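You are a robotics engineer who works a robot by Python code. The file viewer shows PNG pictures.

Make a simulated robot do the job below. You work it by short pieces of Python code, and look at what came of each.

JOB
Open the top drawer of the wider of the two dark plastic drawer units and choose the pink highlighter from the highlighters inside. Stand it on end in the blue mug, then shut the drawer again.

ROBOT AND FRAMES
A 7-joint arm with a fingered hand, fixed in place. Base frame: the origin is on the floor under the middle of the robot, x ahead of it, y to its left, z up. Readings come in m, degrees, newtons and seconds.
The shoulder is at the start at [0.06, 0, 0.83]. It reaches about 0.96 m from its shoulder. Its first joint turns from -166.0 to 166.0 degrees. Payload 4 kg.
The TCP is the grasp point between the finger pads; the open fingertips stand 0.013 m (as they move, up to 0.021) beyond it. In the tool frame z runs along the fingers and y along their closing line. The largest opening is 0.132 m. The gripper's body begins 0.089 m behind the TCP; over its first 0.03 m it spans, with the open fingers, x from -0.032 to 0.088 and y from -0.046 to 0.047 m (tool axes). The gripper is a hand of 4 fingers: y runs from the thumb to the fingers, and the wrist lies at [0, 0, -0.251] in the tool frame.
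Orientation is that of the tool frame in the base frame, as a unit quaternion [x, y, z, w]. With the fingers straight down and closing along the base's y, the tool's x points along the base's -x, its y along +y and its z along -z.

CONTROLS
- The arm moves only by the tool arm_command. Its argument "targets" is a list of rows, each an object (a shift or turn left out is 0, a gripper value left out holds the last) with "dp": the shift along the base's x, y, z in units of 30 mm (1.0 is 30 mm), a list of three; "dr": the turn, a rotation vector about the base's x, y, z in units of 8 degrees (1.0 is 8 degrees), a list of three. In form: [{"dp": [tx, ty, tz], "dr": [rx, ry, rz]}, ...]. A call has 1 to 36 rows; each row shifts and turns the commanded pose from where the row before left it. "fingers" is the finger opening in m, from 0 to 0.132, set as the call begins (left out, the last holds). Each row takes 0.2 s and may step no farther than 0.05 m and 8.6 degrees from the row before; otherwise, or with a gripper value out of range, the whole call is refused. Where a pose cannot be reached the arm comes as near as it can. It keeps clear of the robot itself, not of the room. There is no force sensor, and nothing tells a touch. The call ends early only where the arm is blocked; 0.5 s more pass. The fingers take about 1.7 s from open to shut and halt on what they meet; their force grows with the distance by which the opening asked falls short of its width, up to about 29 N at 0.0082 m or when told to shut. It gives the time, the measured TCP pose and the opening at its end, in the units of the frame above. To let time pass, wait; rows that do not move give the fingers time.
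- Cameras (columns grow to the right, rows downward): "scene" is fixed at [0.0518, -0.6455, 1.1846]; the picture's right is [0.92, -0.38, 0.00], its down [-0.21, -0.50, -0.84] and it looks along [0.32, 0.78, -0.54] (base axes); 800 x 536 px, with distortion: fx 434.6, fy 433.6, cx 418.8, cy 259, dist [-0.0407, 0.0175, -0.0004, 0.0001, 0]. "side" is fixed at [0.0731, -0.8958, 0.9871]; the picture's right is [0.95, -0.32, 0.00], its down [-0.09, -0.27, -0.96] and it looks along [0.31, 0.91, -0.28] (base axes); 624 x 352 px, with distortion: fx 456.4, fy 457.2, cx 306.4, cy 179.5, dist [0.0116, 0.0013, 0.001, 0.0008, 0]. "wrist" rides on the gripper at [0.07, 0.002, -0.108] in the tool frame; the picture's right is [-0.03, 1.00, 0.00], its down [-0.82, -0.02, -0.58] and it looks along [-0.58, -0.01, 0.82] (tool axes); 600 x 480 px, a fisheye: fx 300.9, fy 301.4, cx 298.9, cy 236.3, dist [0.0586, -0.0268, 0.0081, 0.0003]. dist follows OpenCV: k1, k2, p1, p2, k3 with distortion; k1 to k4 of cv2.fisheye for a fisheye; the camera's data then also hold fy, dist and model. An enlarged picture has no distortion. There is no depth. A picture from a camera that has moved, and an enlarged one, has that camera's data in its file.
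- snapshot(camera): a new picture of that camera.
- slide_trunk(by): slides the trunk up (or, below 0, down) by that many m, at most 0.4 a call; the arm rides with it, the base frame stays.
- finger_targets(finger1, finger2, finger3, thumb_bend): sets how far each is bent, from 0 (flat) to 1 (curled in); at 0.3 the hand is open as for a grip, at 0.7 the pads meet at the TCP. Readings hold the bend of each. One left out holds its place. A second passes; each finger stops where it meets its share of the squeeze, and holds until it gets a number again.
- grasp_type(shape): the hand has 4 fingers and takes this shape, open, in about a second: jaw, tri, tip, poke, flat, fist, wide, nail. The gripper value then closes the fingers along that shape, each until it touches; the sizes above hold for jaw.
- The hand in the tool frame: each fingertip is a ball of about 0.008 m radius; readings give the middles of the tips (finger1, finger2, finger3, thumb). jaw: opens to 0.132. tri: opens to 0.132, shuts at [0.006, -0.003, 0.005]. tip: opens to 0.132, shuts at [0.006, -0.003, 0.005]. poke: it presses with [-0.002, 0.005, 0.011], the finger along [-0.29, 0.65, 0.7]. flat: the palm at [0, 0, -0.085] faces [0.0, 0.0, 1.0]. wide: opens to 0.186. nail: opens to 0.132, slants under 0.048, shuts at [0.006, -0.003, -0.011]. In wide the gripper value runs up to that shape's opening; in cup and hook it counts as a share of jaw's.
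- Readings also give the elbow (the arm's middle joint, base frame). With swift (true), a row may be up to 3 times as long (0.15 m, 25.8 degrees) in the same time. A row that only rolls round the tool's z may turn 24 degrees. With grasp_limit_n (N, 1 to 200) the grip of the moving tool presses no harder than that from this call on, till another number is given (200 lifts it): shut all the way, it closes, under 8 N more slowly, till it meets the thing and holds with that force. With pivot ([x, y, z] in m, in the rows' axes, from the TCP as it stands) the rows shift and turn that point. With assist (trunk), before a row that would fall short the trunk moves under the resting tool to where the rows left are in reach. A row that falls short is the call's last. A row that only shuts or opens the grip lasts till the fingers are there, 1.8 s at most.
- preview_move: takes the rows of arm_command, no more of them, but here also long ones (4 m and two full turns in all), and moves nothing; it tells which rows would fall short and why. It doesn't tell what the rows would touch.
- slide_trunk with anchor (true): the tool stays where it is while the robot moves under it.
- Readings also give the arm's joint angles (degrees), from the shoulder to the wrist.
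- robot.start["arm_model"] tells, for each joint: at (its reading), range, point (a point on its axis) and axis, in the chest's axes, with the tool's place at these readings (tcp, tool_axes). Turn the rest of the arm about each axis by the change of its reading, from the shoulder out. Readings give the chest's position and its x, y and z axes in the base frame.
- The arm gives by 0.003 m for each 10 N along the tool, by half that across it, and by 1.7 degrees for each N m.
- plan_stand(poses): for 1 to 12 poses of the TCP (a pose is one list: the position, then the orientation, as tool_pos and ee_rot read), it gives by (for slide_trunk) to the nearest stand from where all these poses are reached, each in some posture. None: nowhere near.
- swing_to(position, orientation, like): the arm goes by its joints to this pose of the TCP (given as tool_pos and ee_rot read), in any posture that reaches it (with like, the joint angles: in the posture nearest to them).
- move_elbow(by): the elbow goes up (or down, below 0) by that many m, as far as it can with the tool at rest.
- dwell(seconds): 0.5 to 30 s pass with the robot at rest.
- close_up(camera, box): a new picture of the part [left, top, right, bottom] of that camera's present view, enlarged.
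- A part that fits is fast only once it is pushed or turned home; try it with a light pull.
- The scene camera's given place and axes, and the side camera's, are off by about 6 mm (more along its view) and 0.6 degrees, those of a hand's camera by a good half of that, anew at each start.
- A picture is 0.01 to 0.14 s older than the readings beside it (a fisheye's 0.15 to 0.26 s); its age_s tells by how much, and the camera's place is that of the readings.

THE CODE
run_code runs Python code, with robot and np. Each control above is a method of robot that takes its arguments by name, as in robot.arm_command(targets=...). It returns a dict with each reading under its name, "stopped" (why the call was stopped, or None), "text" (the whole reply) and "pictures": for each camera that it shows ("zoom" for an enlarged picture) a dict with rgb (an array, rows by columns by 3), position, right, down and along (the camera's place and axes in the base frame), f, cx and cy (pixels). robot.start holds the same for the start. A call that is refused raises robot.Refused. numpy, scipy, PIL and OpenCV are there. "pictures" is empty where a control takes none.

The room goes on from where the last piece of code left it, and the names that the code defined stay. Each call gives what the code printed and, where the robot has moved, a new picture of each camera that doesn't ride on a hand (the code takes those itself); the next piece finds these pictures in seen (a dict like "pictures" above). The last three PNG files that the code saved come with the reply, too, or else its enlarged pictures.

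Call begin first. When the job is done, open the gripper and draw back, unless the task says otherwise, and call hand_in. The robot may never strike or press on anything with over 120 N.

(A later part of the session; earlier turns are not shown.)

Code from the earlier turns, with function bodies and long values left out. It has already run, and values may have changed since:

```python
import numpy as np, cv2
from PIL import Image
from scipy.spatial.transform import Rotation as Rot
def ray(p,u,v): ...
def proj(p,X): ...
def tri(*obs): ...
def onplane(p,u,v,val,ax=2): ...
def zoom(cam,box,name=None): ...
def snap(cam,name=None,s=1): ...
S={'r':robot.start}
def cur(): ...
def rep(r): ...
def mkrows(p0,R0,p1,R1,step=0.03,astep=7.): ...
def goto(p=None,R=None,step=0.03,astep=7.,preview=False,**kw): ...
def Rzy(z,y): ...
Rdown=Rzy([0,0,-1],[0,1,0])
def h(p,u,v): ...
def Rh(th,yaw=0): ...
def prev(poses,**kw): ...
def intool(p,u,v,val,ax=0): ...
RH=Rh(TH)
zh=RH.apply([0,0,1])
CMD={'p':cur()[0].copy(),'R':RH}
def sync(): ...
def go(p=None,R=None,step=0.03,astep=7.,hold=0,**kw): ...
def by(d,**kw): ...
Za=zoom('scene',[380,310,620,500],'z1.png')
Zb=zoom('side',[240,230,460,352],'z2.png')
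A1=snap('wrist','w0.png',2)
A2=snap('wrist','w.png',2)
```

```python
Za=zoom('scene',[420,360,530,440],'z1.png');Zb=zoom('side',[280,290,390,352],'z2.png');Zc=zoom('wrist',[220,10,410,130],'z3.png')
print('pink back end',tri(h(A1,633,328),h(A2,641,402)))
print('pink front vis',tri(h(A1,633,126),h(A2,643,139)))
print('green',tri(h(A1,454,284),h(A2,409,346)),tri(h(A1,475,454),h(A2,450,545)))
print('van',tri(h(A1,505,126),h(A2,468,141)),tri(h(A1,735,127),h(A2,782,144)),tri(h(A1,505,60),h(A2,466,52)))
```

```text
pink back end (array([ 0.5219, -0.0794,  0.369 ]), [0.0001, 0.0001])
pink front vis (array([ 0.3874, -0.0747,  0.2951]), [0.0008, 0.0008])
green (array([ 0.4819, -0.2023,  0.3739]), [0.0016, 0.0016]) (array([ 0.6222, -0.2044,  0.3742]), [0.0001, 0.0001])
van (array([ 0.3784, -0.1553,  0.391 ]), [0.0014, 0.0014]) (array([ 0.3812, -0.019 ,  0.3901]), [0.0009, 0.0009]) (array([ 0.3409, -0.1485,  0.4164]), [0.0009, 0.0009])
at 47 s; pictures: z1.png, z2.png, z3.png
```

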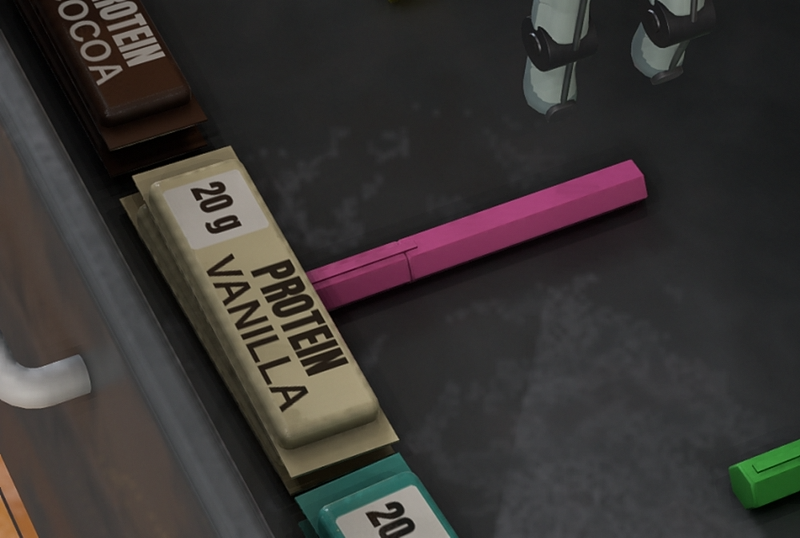

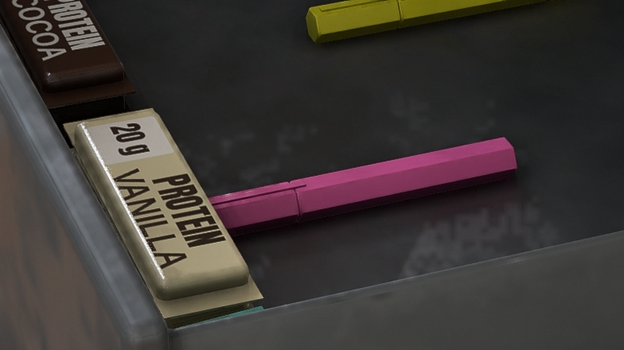

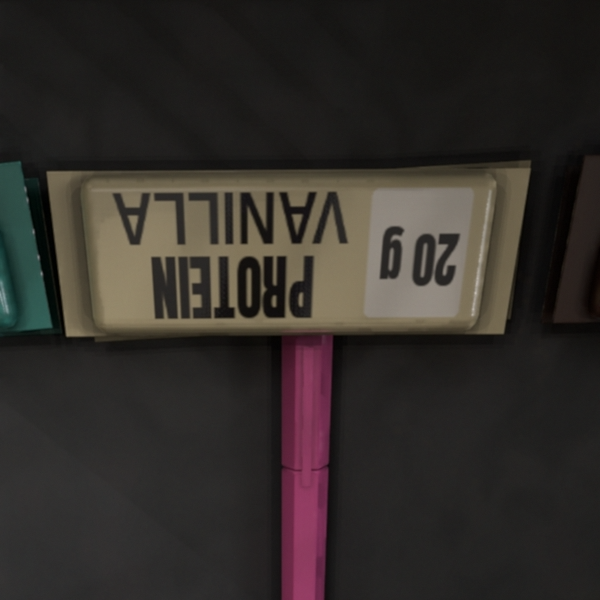

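```python
go([0.43,-0.16,0.56],Rdown,hold=2);A3=snap('wrist','w0.png',2)
go([0.43,0.0,0.56],Rdown,hold=2);A4=snap('wrist','w.png',2)
go([0.43,-0.08,0.68],Rdown)
for sh in ('tri','nail','tip'):
    r=robot.grasp_type(shape=sh);print(sh,r['fingertips'],r['bend'])
    r=by([0,0,0],fingers=0.03,hold=1);print(r['fingertips'],r['bend'])
    if sh!='tri': globals()['P_'+sh]=zoom('side',[290,150,410,240])
    r=by([0,0,0],fingers=0.015,hold=1);print(r['fingertips'],r['bend'])
Image.fromarray(np.vstack([P_nail['rgb'],P_tip['rgb']])).save('z1.png')
```

```text
t 47.6 pos [0.4329, -0.1607, 0.5625] rot [0.0, 1.0, -0.002, 0.002] w 0.0978 j [23.1, 83.6, -0.2, 97.2, -7.9, -1.1, -105.2] el [0.4034, -0.1442, 1.1454] chest 1.1404 stop None
t 49.3 pos [0.4305, -0.002, 0.558] rot [0.001, 1.0, -0.003, 0.002] w 0.0978 j [0.8, 84.5, 0.9, 102.3, 10.0, -7.1, -100.6] el [0.4301, -0.0065, 1.1431] chest 1.144 stop None
t 50.8 pos [0.4325, -0.08, 0.6785] rot [0.0, 1.0, -0.002, 0.003] w 0.0978 j [11.9, 65.8, -0.1, 116.1, 1.7, -2.3, -103.6] el [0.4037, -0.0723, 1.2634] chest 1.144 stop None
tri [[0.018, 0.0735, 0.006], [-0.0179, 0.0739, 0.006], [-0.0176, -0.073, 0.006], [0.0181, -0.0731, 0.0054]] [0.3, 0.3, 0.3, 0.31]
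t 54.3 pos [0.4324, -0.08, 0.6781] rot [0.001, 1.0, -0.003, 0.002] w 0.0301 j [11.8, 65.9, -0.2, 116.0, 1.7, -2.2, -103.6] el [0.4062, -0.0727, 1.2617] chest 1.144 stop None
[[0.0183, 0.0224, 0.0046], [-0.0182, 0.0221, 0.0045], [-0.0182, -0.0231, 0.0049], [0.0176, -0.0229, 0.0051]] [0.61, 0.62, 0.61, 0.61]
t 55.6 pos [0.4324, -0.08, 0.6781] rot [0.001, 1.0, -0.003, 0.002] w 0.0164 j [11.8, 65.9, -0.2, 116.0, 1.7, -2.2, -103.6] el [0.4062, -0.0727, 1.2617] chest 1.144 stop None
[[0.0177, 0.0147, 0.0046], [-0.0181, 0.015, 0.0054], [-0.0172, -0.0156, 0.0051], [0.0188, -0.0149, 0.0054]] [0.66, 0.66, 0.66, 0.65]
nail [[0.0182, 0.0716, 0.0064], [-0.0178, 0.072, 0.0063], [-0.0176, -0.0721, 0.006], [0.0183, -0.0735, 0.0055]] [0.31, 0.31, 0.31, 0.32]
t 59.1 pos [0.4324, -0.08, 0.6781] rot [0.001, 1.0, -0.003, 0.002] w 0.0294 j [11.8, 65.9, -0.2, 116.0, 1.7, -2.2, -103.6] el [0.4062, -0.0727, 1.2617] chest 1.144 stop None
[[0.0178, 0.0211, -0.0115], [-0.0184, 0.023, -0.0114], [-0.0172, -0.0221, -0.0104], [0.0183, -0.0235, -0.0105]] [0.66, 0.66, 0.66, 0.5]
t 60.4 pos [0.4324, -0.08, 0.6781] rot [0.001, 1.0, -0.003, 0.002] w 0.0143 j [11.8, 65.9, -0.2, 116.0, 1.7, -2.2, -103.6] el [0.4062, -0.0727, 1.2617] chest 1.144 stop None
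[[0.0176, 0.0136, -0.0102], [-0.0175, 0.0135, -0.0123], [-0.018, -0.0139, -0.0112], [0.0182, -0.0148, -0.0114]] [0.72, 0.72, 0.72, 0.56]
tip [[0.0175, 0.0729, 0.0057], [-0.0175, 0.0725, 0.0059], [-0.0175, -0.0727, 0.0065], [0.0186, -0.0721, 0.0063]] [0.31, 0.31, 0.31, 0.32]
t 63.9 pos [0.4324, -0.08, 0.6781] rot [0.001, 1.0, -0.003, 0.002] w 0.0289 j [11.8, 65.9, -0.2, 116.0, 1.7, -2.2, -103.6] el [0.4062, -0.0727, 1.2617] chest 1.144 stop None
[[0.0182, 0.0233, 0.0054], [-0.0178, 0.0216, 0.005], [-0.0181, -0.0234, 0.0054], [0.0178, -0.0235, 0.006]] [0.61, 0.61, 0.61, 0.61]
t 65.1 pos [0.4324, -0.08, 0.6781] rot [0.001, 1.0, -0.003, 0.002] w 0.0158 j [11.8, 65.9, -0.2, 116.0, 1.7, -2.2, -103.6] el [0.4062, -0.0727, 1.2617] chest 1.144 stop None
[[0.0177, 0.0136, 0.0052], [-0.0177, 0.0148, 0.0049], [-0.0181, -0.0142, 0.0054], [0.0181, -0.0147, 0.0044]] [0.66, 0.66, 0.66, 0.65]
at 65 s; pictures: scene, side, w0.png, w.png, z1.png
```

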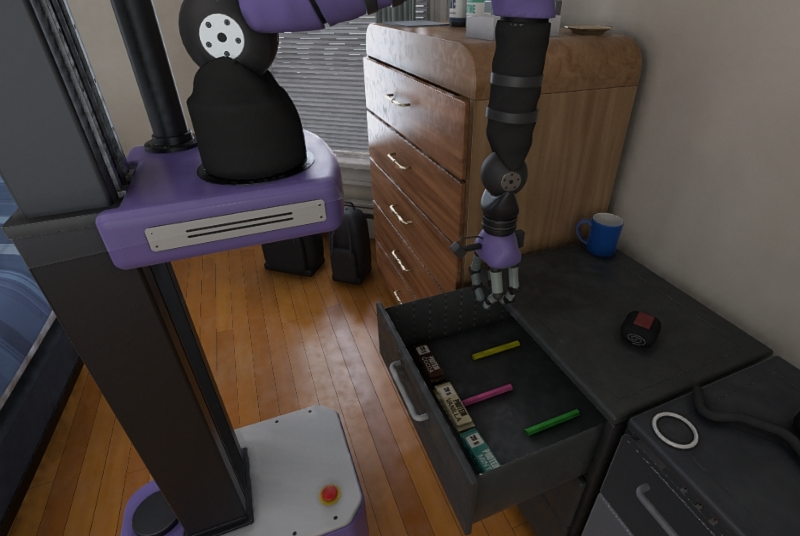

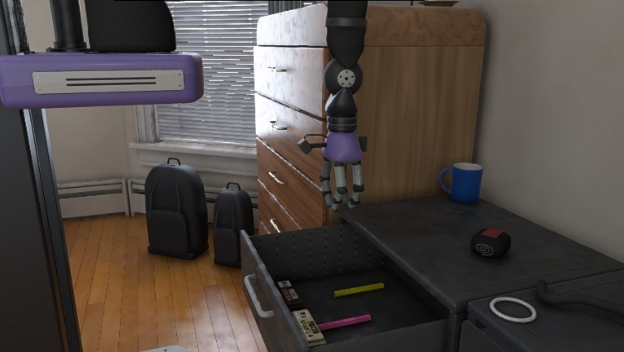

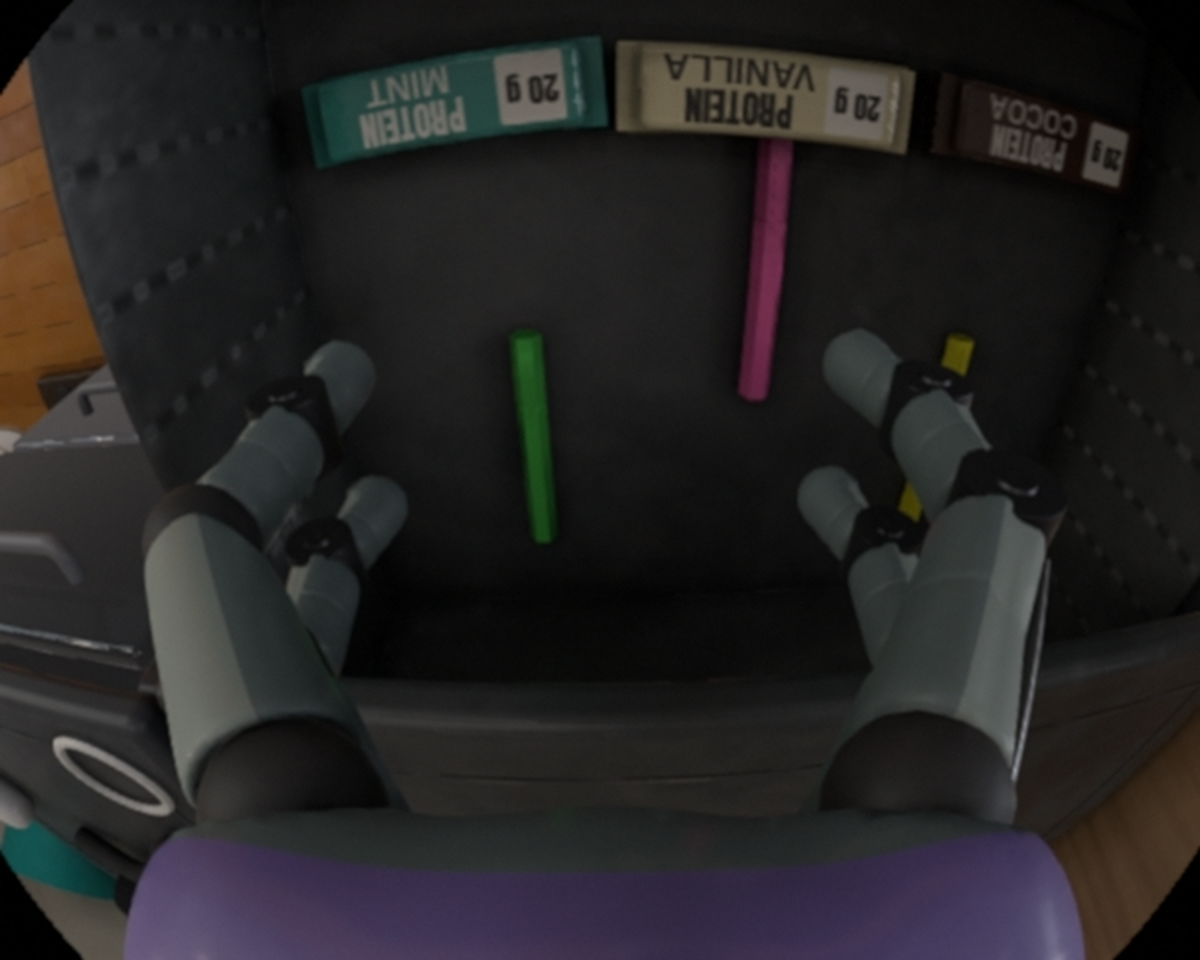

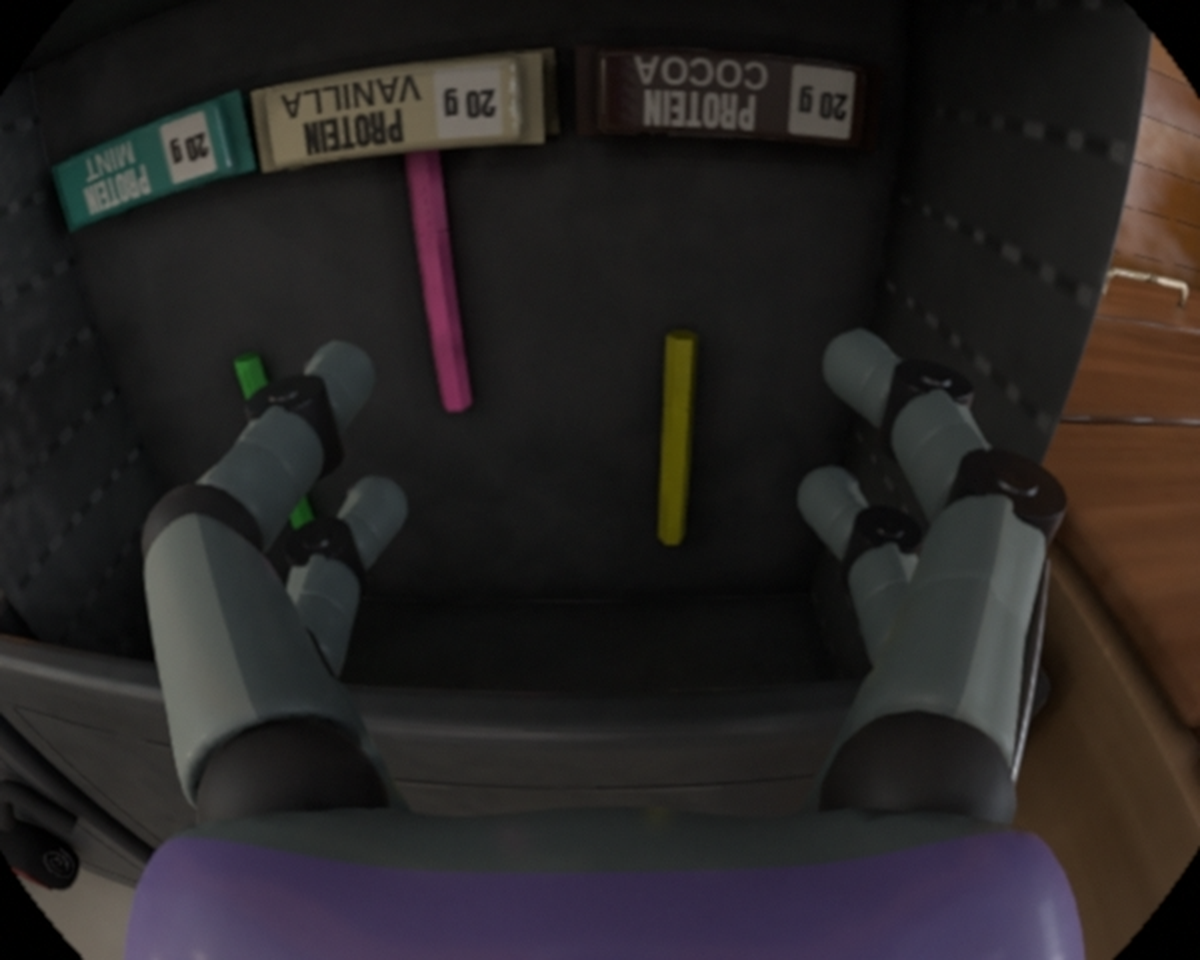

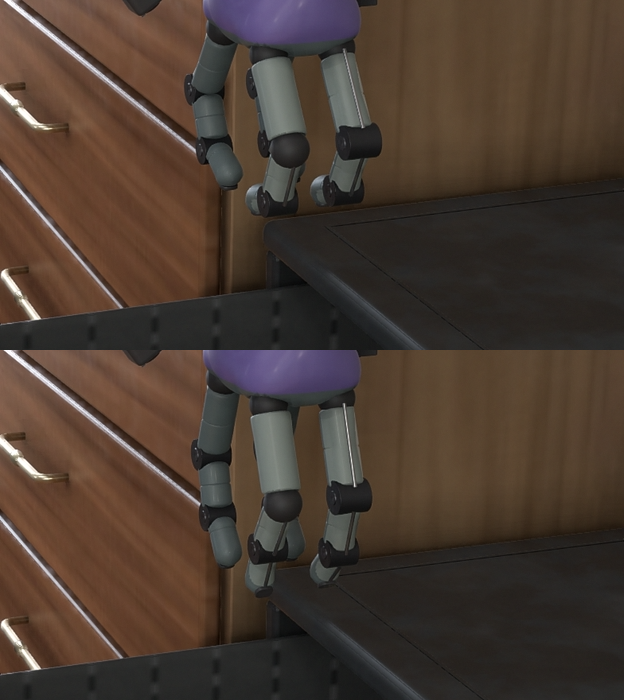

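```python
print('pink back end',tri(h(A1,633,328),h(A2,641,402),h(A3,753,396),h(A4,457,406)))
print('pink front vis',tri(h(A2,643,139),h(A3,775,140),h(A4,422,153)))
print('cap line',tri(h(A3,770,222),h(A4,431,231)))
print('green',tri(h(A1,454,284),h(A2,409,346),h(A3,526,335),h(A4,247,358)),tri(h(A1,475,454),h(A2,450,545),h(A3,543,539)))
print('yellow',tri(h(A1,811,280),h(A3,960,339),h(A4,681,336)),tri(h(A1,786,447),h(A4,671,541)))
print('van label corner',tri(h(A2,683,129),h(A3,826,137),h(A4,440,139)),tri(h(A2,683,59),h(A3,831,68),h(A4,434,74)))
print('floor corner',tri(h(A2,158,20),h(A4,35,73)))
rep(robot.grasp_type(shape='jaw'))
def Rm(pitch,yaw=0,camtop=True):
    t=np.radians(pitch);return Rot.from_euler('z',yaw,degrees=True)*Rzy([np.cos(t),0,-np.sin(t)],[0,-1 if camtop else 1,0])
print(Rm(0).as_matrix().round(2),Rm(90).as_quat(),Rm(90,0,False).as_quat())
zoom('scene',[560,195,650,270],'z1.png');zoom('side',[425,150,505,210],'z2.png');
```

```text
pink back end (array([ 0.5142, -0.0798,  0.3861]), [0.0008, 0.0016, 0.0012, 0.0002])
pink front vis (array([ 0.3817, -0.0794,  0.3849]), [0.0014, 0.0008, 0.0006])
cap line (array([ 0.4202, -0.0793,  0.3863]), [0.001, 0.001])
green (array([ 0.4775, -0.1984,  0.386 ]), [0.0018, 0.0019, 0.0007, 0.0005]) (array([ 0.6147, -0.2008,  0.3847]), [0.0008, 0.0014, 0.0011])
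yellow (array([0.4786, 0.0394, 0.3852]), [0.0011, 0.0003, 0.0008]) (array([0.6118, 0.039 , 0.388 ]), [0.0002, 0.0002])
van label corner (array([ 0.3758, -0.0643,  0.4093]), [0.0017, 0.002, 0.0006]) (array([ 0.3474, -0.0643,  0.4093]), [0.0019, 0.001, 0.0009])
floor corner (array([ 0.284 , -0.3186,  0.3703]), [0.0002, 0.0002])
t 66.0 pos [0.4324, -0.08, 0.6781] rot [0.001, 1.0, -0.003, 0.002] w 0.1224 j [11.8, 65.9, -0.2, 116.0, 1.7, -2.2, -103.6] el [0.4062, -0.0727, 1.2617] chest 1.144 stop None
[[ 0.  0.  1.]
 [ 0. -1.  0.]
 [ 1.  0.  0.]] [1.000000e+00 0.000000e+00 3.061617e-17 0.000000e+00] [0.000000e+00 1.000000e+00 0.000000e+00 3.061617e-17]
at 66 s; pictures: scene, side, z1.png, z2.png
```

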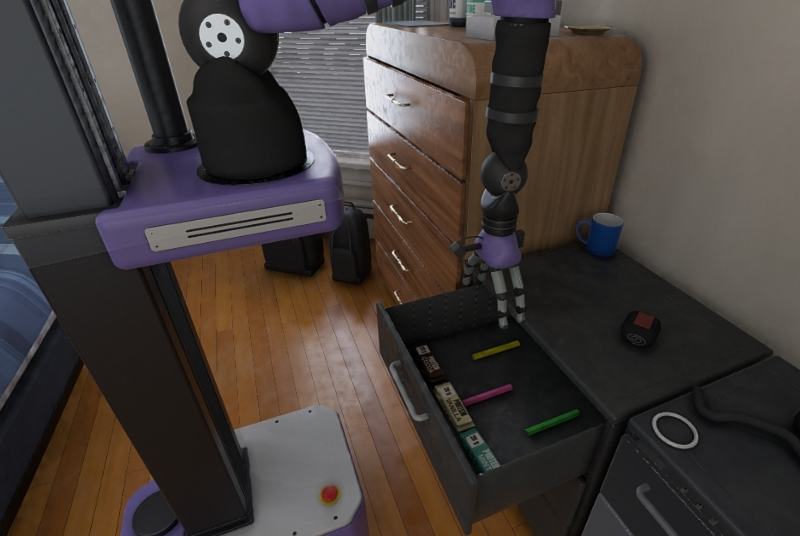

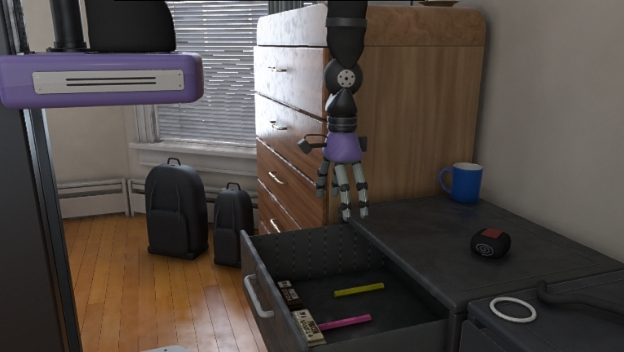

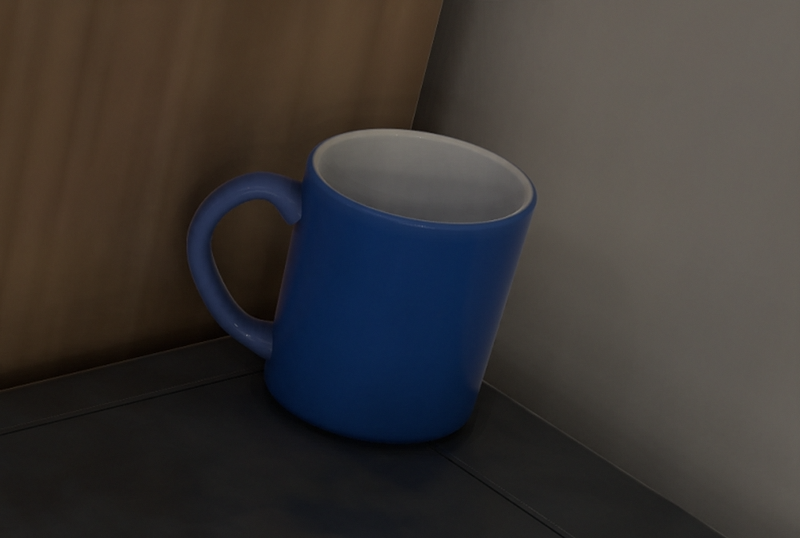

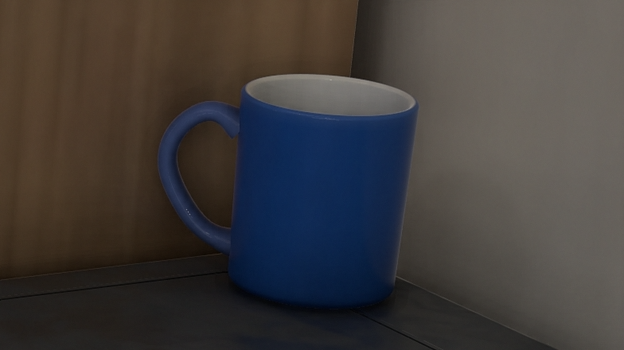

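```python
go([0.50,-0.06,0.76],Rm(85,0,False),fingers=0.132)
prev([([0.72,0.03,0.78],Rm(65,5,False)),([0.72,-0.10,0.78],Rm(65,30,False))])
go([0.72,0.03,0.78],Rm(65,5,False),hold=2);M1=snap('wrist','w0.png',2)
go([0.72,-0.10,0.76],Rm(65,35,False),hold=2);M2=snap('wrist','w.png',2)
```

```text
t 67.5 pos [0.5047, -0.0618, 0.759] rot [0.001, 0.999, -0.003, 0.045] w 0.1308 j [8.2, 53.8, 0.2, 114.4, 0.9, 6.6, -98.8] el [0.3782, -0.0472, 1.3226] chest 1.1368 stop None
every row is in reach
fingertips at the last pose, as now bent (base frame): [[0.668, -0.043, 0.769], [0.696, -0.026, 0.784], [0.77, -0.154, 0.784], [0.741, -0.171, 0.768]]
t 69.5 pos [0.7217, 0.0278, 0.7793] rot [-0.042, 0.975, 0.009, 0.218] w 0.1308 j [-0.7, 63.9, 1.8, 83.9, -0.4, 7.1, -93.4] el [0.4079, 0.0084, 1.2658] chest 1.137 stop None
t 71.1 pos [0.7206, -0.1039, 0.7612] rot [-0.292, 0.931, 0.067, 0.211] w 0.1308 j [32.9, 75.1, 30.6, 71.1, -17.5, 24.2, -137.1] el [0.3762, -0.1832, 1.1993] chest 1.1372 stop None
at 71 s; pictures: scene, side, w0.png, w.png
```

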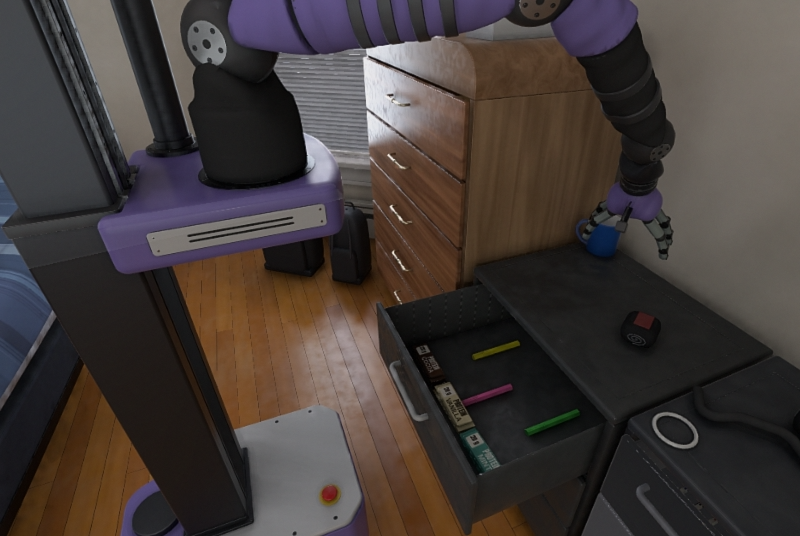

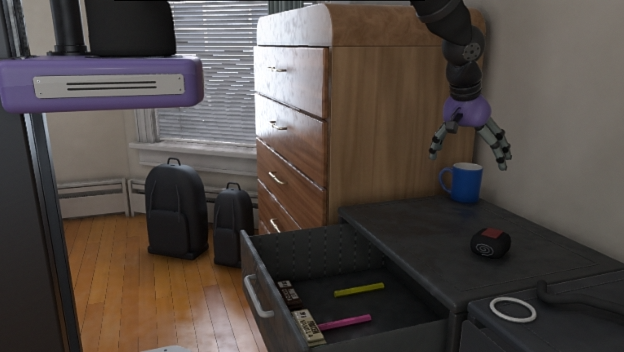

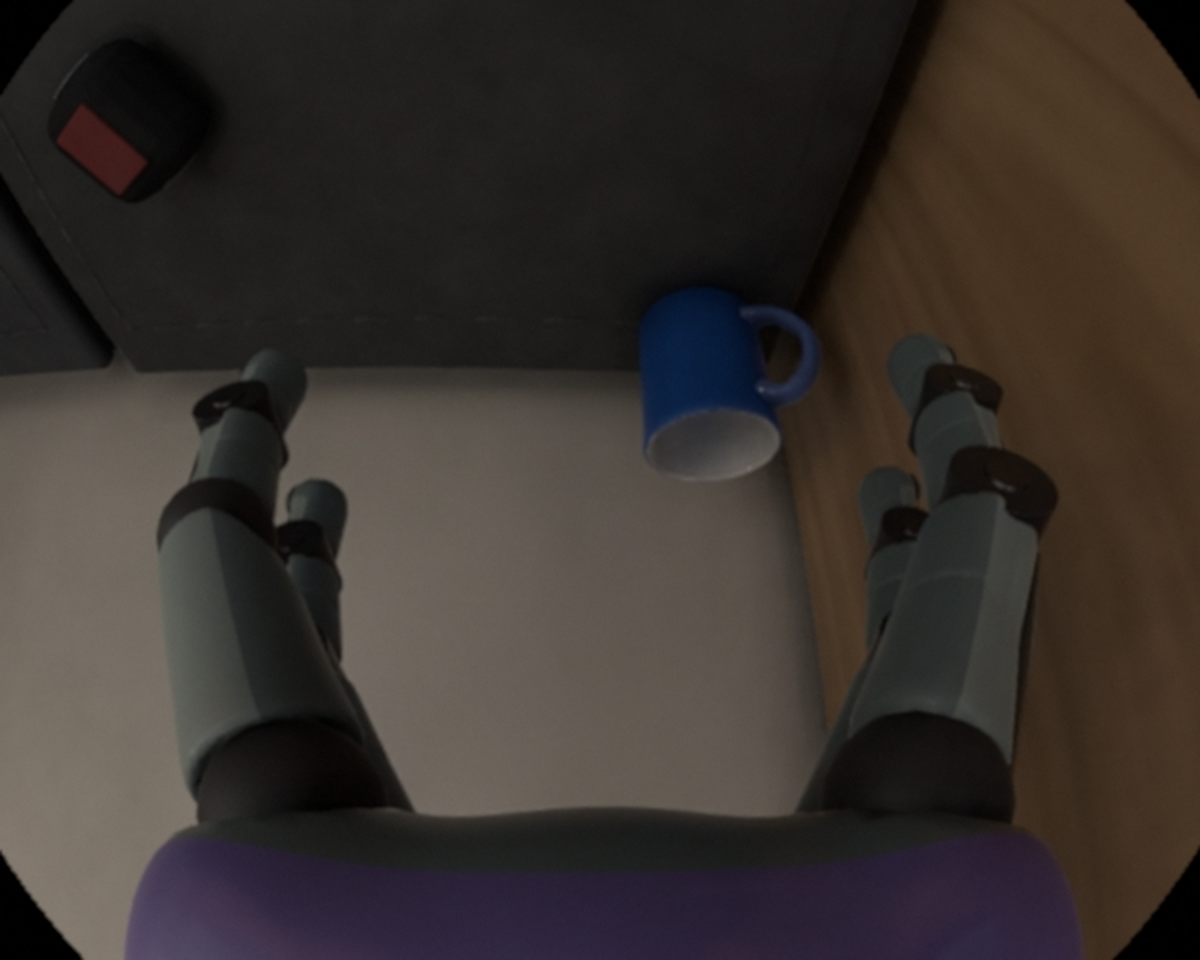

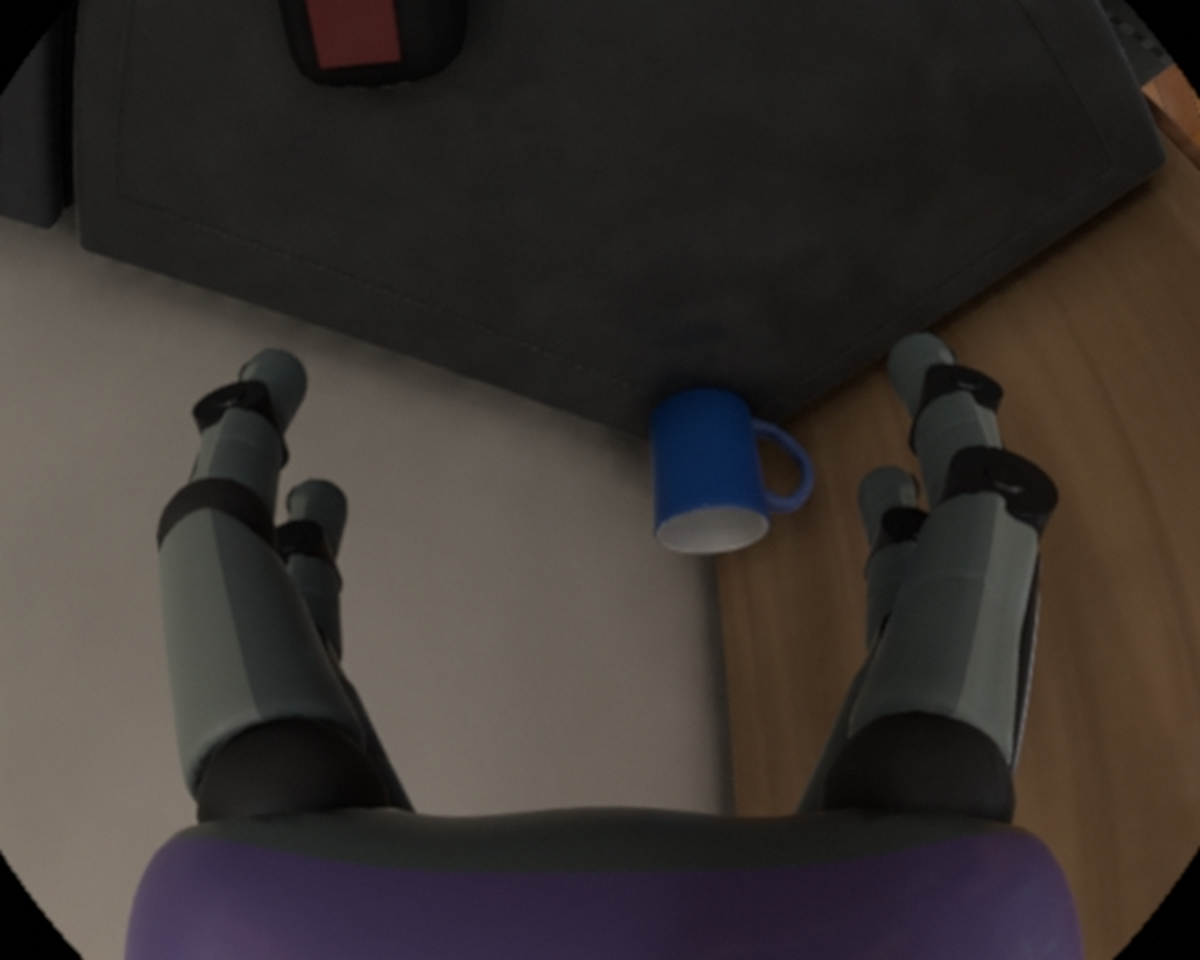

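```python
from scipy.optimize import least_squares
rim=[h(M1,*uv) for uv in [(645,453),(712,409),(781,437),(708,480),(665,424),(760,416),(668,474),(756,468)]]+[h(M2,*uv) for uv in [(656,534),(712,505),(770,522),(705,555),(675,513),(750,508),(675,551),(750,544)]]
def res(q,obs,z=None):
    return [np.linalg.norm(onplane(p,u,v,q[2])[:2]-q[:2])-q[3] for p,u,v in obs]
def onplane(p,u,v,val,ax=2):
    o,d=ray(p,u,v);return (o+d*(val-o[ax])/d[ax])
f=least_squares(res,[0.87,0.09,0.67,0.04],args=(rim,));print(f.x.round(4),np.round(f.fun,4))
MUG=f.x
base=[h(M1,*uv) for uv in [(700,288),(665,297),(730,293),(644,317)]]+[h(M2,*uv) for uv in [(705,389),(675,394),(735,394),(656,408)]]
g=least_squares(lambda q:res(np.array([MUG[0],MUG[1],q[0],MUG[3]-0.001]),base),[0.575]);print(g.x,g.fun.round(4))
print('back corner',tri(h(M1,137,371),h(M2,82,247)),'line corner',tri(h(M1,132,330),h(M2,119,197)))
print('dresser/wall corner',tri(h(M1,800,550),h(M2,724,680)))
print('dresser side',onplane(*h(M1,915,10),0.575),onplane(*h(M1,830,230),0.575))
print('handle',tri(h(M1,810,355),h(M2,807,470)),tri(h(M1,785,394),h(M2,786,505)))
```

```text
[0.8949 0.1049 0.6682 0.0392] [-0.0006 -0.0007 -0.0003 -0.0019 -0.0009 -0.0015 -0.0022 -0.0012 -0.0009
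  0.0019 -0.0002  0.004   0.0025  0.0004  0.0012  0.0003]
[0.57802433] [-0.0008 -0.0007 -0.0008 -0.0011  0.0003  0.0014  0.0004 -0.0002]
back corner (array([ 0.9442, -0.3325,  0.5726]), [0.0003, 0.0003]) line corner (array([ 0.8927, -0.3038,  0.5742]), [0.0007, 0.0007])
dresser/wall corner (array([0.9248, 0.1498, 0.7406]), [0.0219, 0.0219])
dresser side [0.67413858 0.16624317 0.575     ] [0.80685392 0.16663698 0.575     ]
handle (array([0.8459, 0.1537, 0.6328]), [0.0033, 0.0033]) (array([0.8549, 0.1369, 0.6575]), [0.0005, 0.0005])
at 71 s; pictures: none, as the robot has not moved
```

```python
go([0.46,-0.08,0.72],Rdown,fingers=0.04)
rep(robot.slide_trunk(by=-0.19,anchor=True));sync();CMD['R']=Rdown
Rz=lambda a:Rot.from_euler('z',a,degrees=True)
RM=Rm(15,22,True)
prev([([0.411,-0.08,0.60],Rdown),([0.411,-0.08,0.389],Rdown),([0.411,-0.08,0.70],Rdown),([0.47,-0.08,0.76],Rz(-80)*Rdown),([0.52,-0.08,0.78],Rz(-158)*Rdown),([0.80,0.04,0.83],RM),([0.90,0.107,0.81],RM),([0.90,0.107,0.69],RM)])
go([0.411,-0.08,0.60],Rdown)
go([0.411,-0.08,0.46],Rdown,step=0.02,hold=2)
B1=snap('wrist','w.png',2)
zoom('side',[270,220,420,352],'z1.png');
```

```text
t 73.4 pos [0.4613, -0.0814, 0.7213] rot [0.0, 1.0, -0.002, 0.005] w 0.0395 j [11.4, 58.5, -0.1, 115.6, -0.7, 5.2, -100.7] el [0.3902, -0.0646, 1.2948] chest 1.1355 stop None
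t 76.7 pos [0.4614, -0.0818, 0.7211] rot [-0.001, 1.0, -0.001, 0.004] w 0.0396 j [9.8, 30.5, -1.9, 121.7, 1.8, 27.3, -103.2] el [0.2765, -0.0372, 1.2485] chest 0.9478 stop None
every row is in reach
fingertips at the last pose, as now bent (base frame): [[0.919, 0.086, 0.705], [0.911, 0.081, 0.67], [0.889, 0.133, 0.671], [0.898, 0.137, 0.706]]
t 78.2 pos [0.4119, -0.0775, 0.5977] rot [-0.001, 1.0, -0.001, 0.004] w 0.0396 j [12.3, 46.4, -0.2, 128.9, 0.6, 4.2, -103.2] el [0.3473, -0.0613, 1.176] chest 0.9479 stop None
t 80.2 pos [0.4077, -0.0797, 0.4571] rot [-0.001, 1.0, -0.001, 0.004] w 0.0396 j [12.4, 69.7, -0.4, 117.5, -1.6, -7.8, -101.0] el [0.4085, -0.0779, 1.041] chest 0.9478 stop None
at 80 s; pictures: scene, side, w.png, z1.png
```

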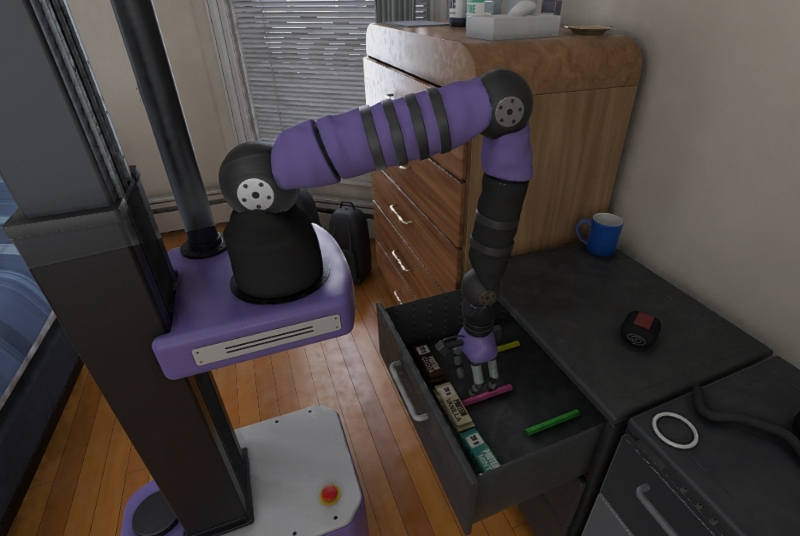

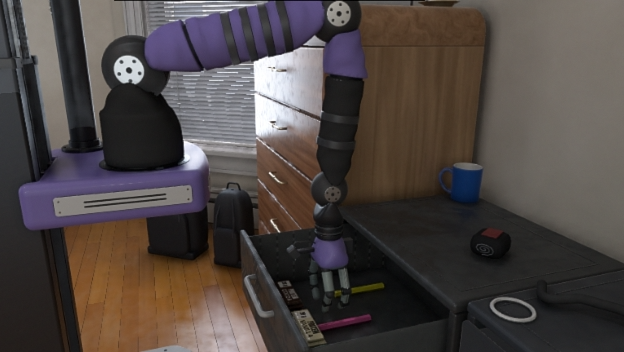

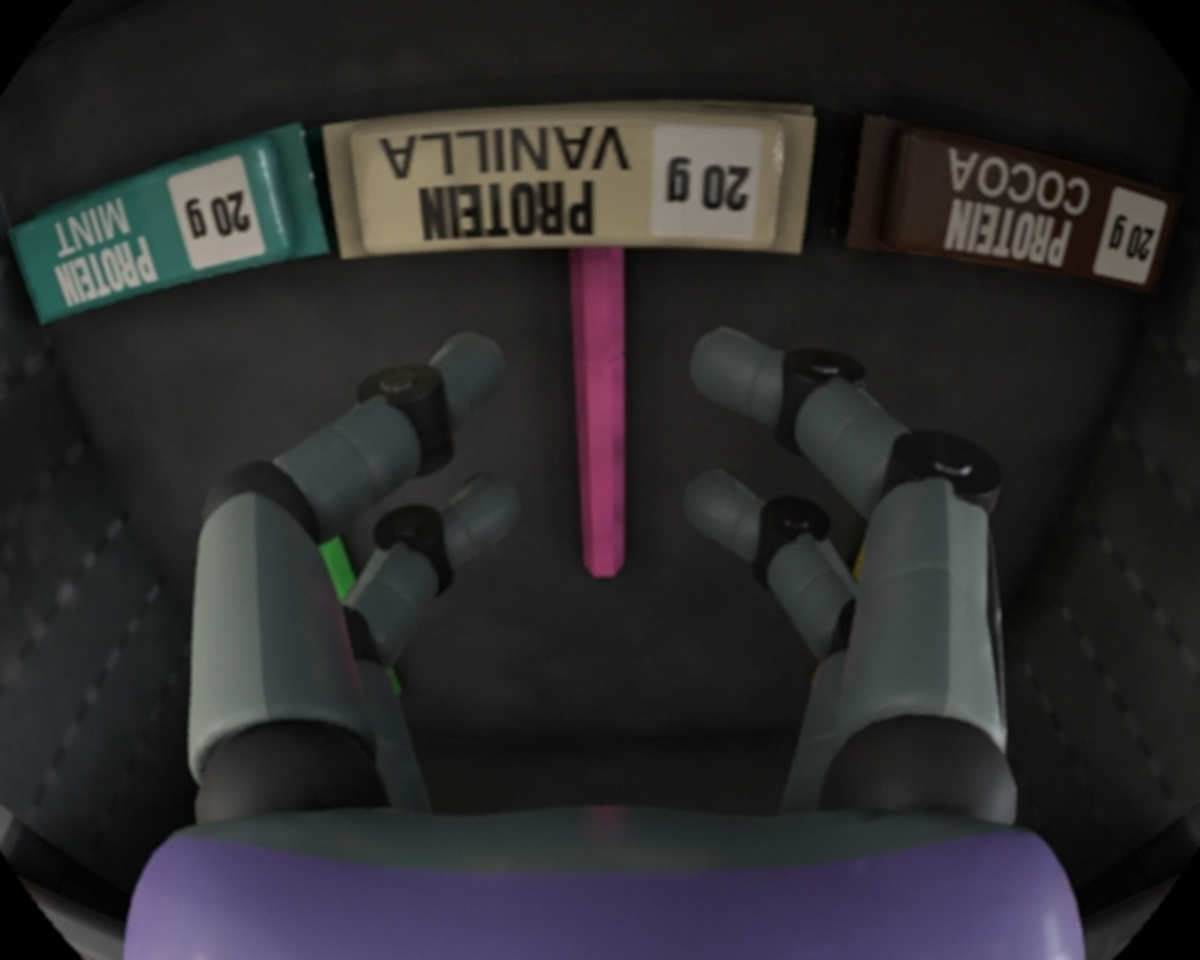

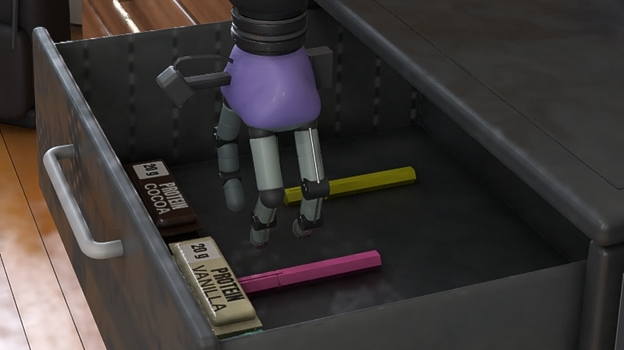

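```python
print('back end top',tri(h(B1,604,576),h(A3,753,401),h(A4,457,411),h(A2,641,407)))
print('bar edge',onplane(*h(B1,597,247),0.405).round(4),onplane(*h(B1,597,247),0.385).round(4))
print('label',tri(h(B1,652,237),h(A2,683,129),h(A3,826,137),h(A4,440,139)))
go([0.4135,-0.0805,0.412],Rdown,step=0.012,hold=3,fingers=0.034)
B2=snap('wrist','w.png',2)
zoom('side',[300,285,380,345],'z1.png');zoom('scene',[440,360,520,420],'z2.png');
print(S['r']['fingertips'])
```

```text
back end top (array([ 0.5154, -0.08  ,  0.3894]), [0.0008, 0.001, 0.0008, 0.0016])
bar edge [ 0.38   -0.0796  0.405 ] [ 0.3851 -0.0799  0.385 ]
label (array([ 0.3759, -0.0647,  0.4097]), [0.001, 0.0017, 0.0019, 0.001])
t 81.8 pos [0.4112, -0.0812, 0.411] rot [-0.001, 1.0, -0.002, 0.004] w 0.034 j [12.4, 76.8, -0.5, 111.3, -2.3, -8.7, -100.3] el [0.4199, -0.0805, 0.9944] chest 0.9478 stop None
[[0.0183, 0.0248, 0.0052], [-0.018, 0.0254, 0.0047], [-0.0177, -0.0254, 0.005], [0.0181, -0.025, 0.0051]]
at 82 s; pictures: scene, side, w.png, z1.png, z2.png
```

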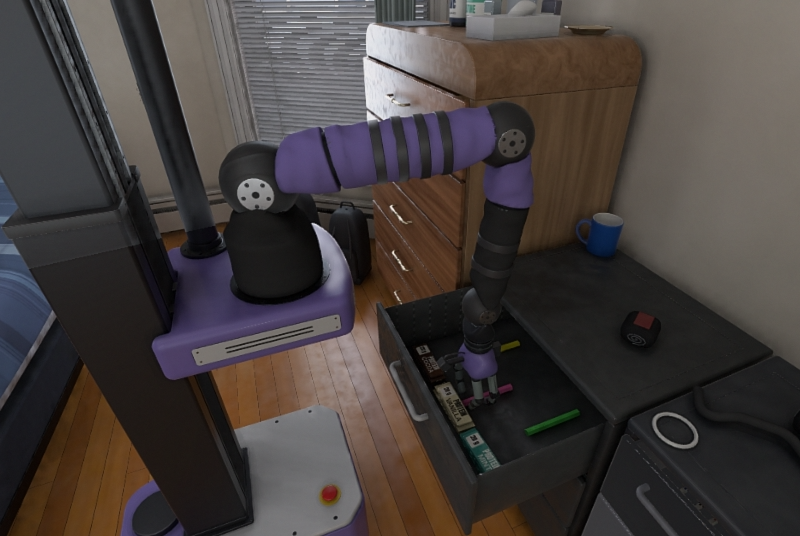

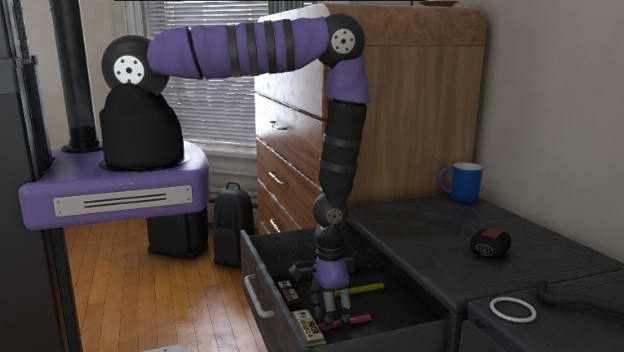

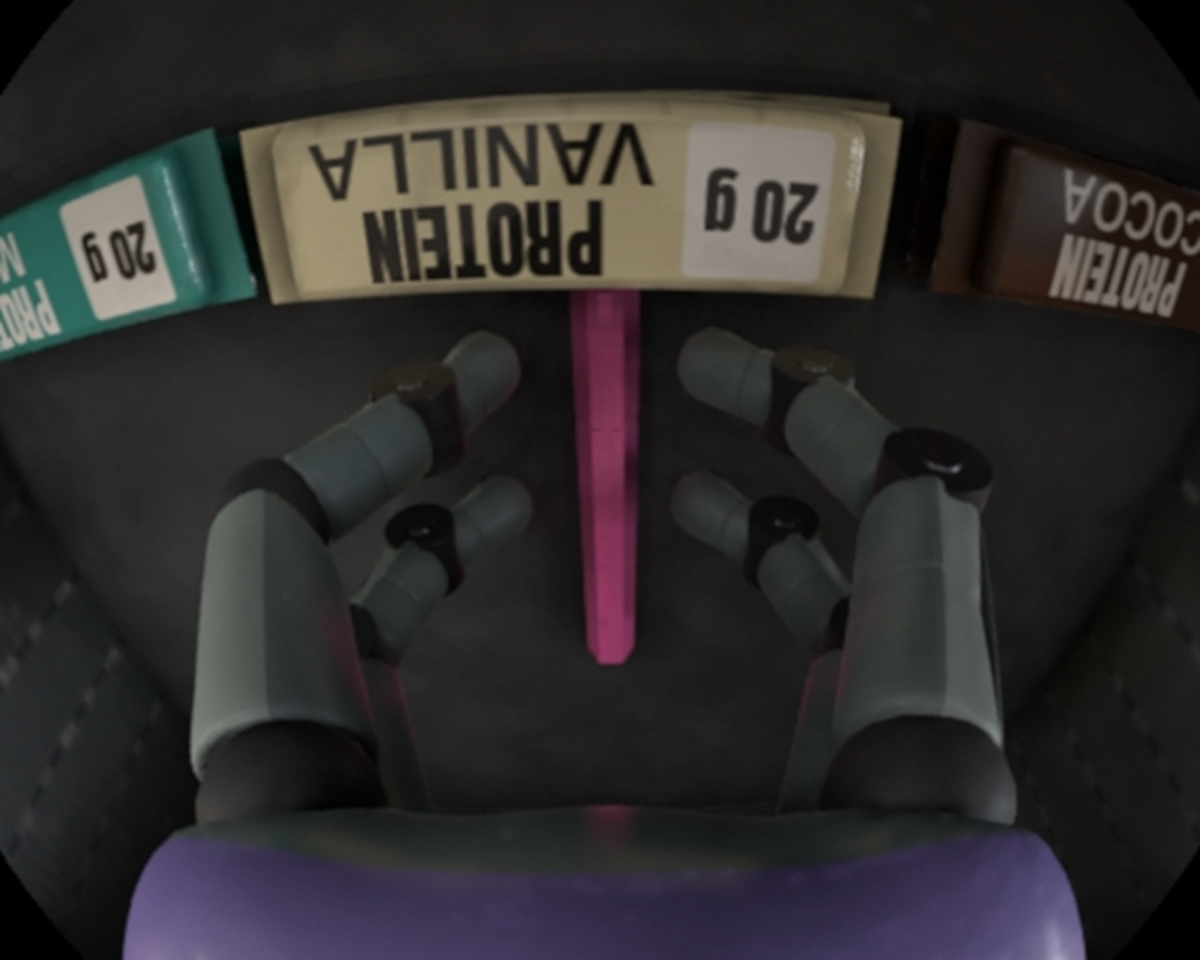

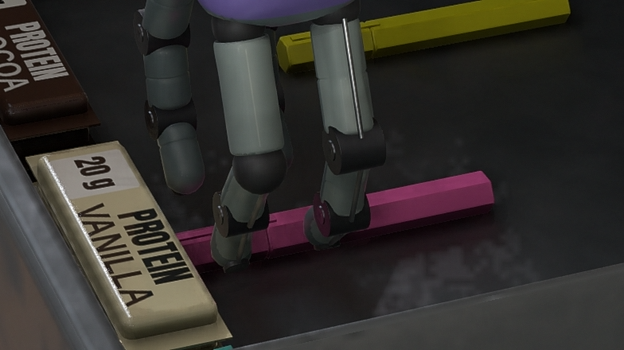

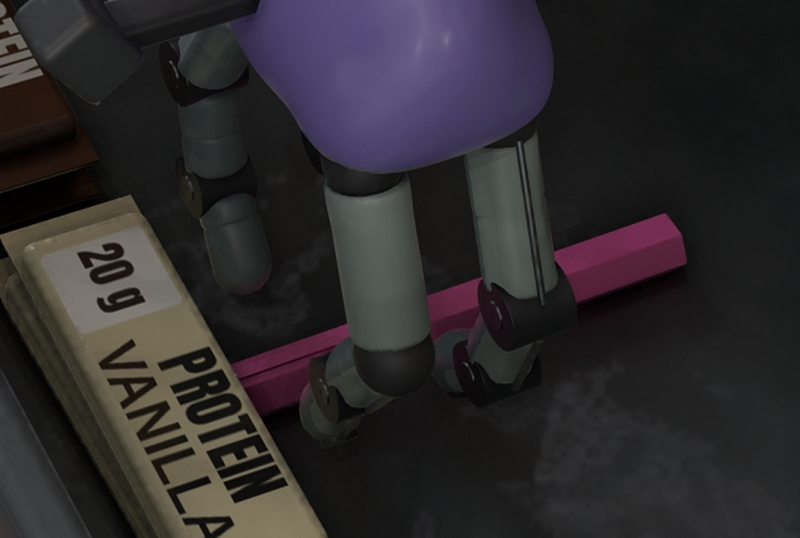

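```python
print('back end top',tri(h(B2,611,663),h(B1,604,576),h(A3,753,401),h(A4,457,411),h(A2,641,407)))
r=go([0.414,-0.0795,0.396],Rdown,step=0.005,hold=2);print(r['fingertips'],r['bend'])
for z in (0.392,0.390,0.388):
    r=go([0.414,-0.0795,z],Rdown,step=0.002,hold=2);print(z,r['fingertips'],r['bend'])
B3=snap('wrist','w.png',2)
zoom('side',[300,292,380,352],'z1.png');zoom('scene',[440,365,520,425],'z2.png');
```

```text
back end top (array([ 0.5151, -0.0798,  0.3901]), [0.0011, 0.0009, 0.0009, 0.0008, 0.0018])
t 83.2 pos [0.4134, -0.0798, 0.3952] rot [-0.001, 1.0, -0.001, 0.004] w 0.034 j [12.0, 79.4, -0.5, 108.9, -2.3, -8.8, -99.9] el [0.4263, -0.0763, 0.9764] chest 0.9478 stop None
[[0.0183, 0.0248, 0.0052], [-0.018, 0.0254, 0.0047], [-0.0177, -0.0254, 0.005], [0.0181, -0.025, 0.0051]] [0.6, 0.6, 0.6, 0.6]
t 84.3 pos [0.4137, -0.0788, 0.3943] rot [-0.002, 1.0, -0.002, 0.004] w 0.0346 j [11.9, 79.5, -0.5, 108.6, -2.3, -8.6, -99.8] el [0.4209, -0.0755, 0.9793] chest 0.9479 stop None
0.392 [[0.0183, 0.0248, 0.0052], [-0.018, 0.0254, 0.0047], [-0.0177, -0.0254, 0.005], [0.0181, -0.025, 0.0051]] [0.6, 0.6, 0.6, 0.6]
t 85.0 pos [0.4137, -0.079, 0.3944] rot [-0.001, 1.0, 0.002, 0.003] w 0.034 j [12.6, 79.5, -0.2, 108.4, -2.7, -8.2, -100.0] el [0.4221, -0.08, 0.9788] chest 0.9479 stop None
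0.39 [[0.0183, 0.0248, 0.0052], [-0.018, 0.0254, 0.0047], [-0.0177, -0.0254, 0.005], [0.0181, -0.025, 0.0051]] [0.6, 0.6, 0.6, 0.6]
t 85.7 pos [0.4138, -0.0787, 0.3943] rot [-0.001, 1.0, 0.003, 0.002] w 0.0351 j [12.8, 79.6, 0.0, 108.3, -2.9, -7.9, -100.0] el [0.42, -0.0813, 0.9772] chest 0.9485 stop None
0.388 [[0.0181, 0.0238, 0.0047], [-0.0182, 0.024, 0.0047], [-0.0177, -0.0254, 0.005], [0.0193, -0.025, 0.0047]] [0.6, 0.6, 0.6, 0.59]
at 86 s; pictures: scene, side, w.png, z1.png, z2.png
```

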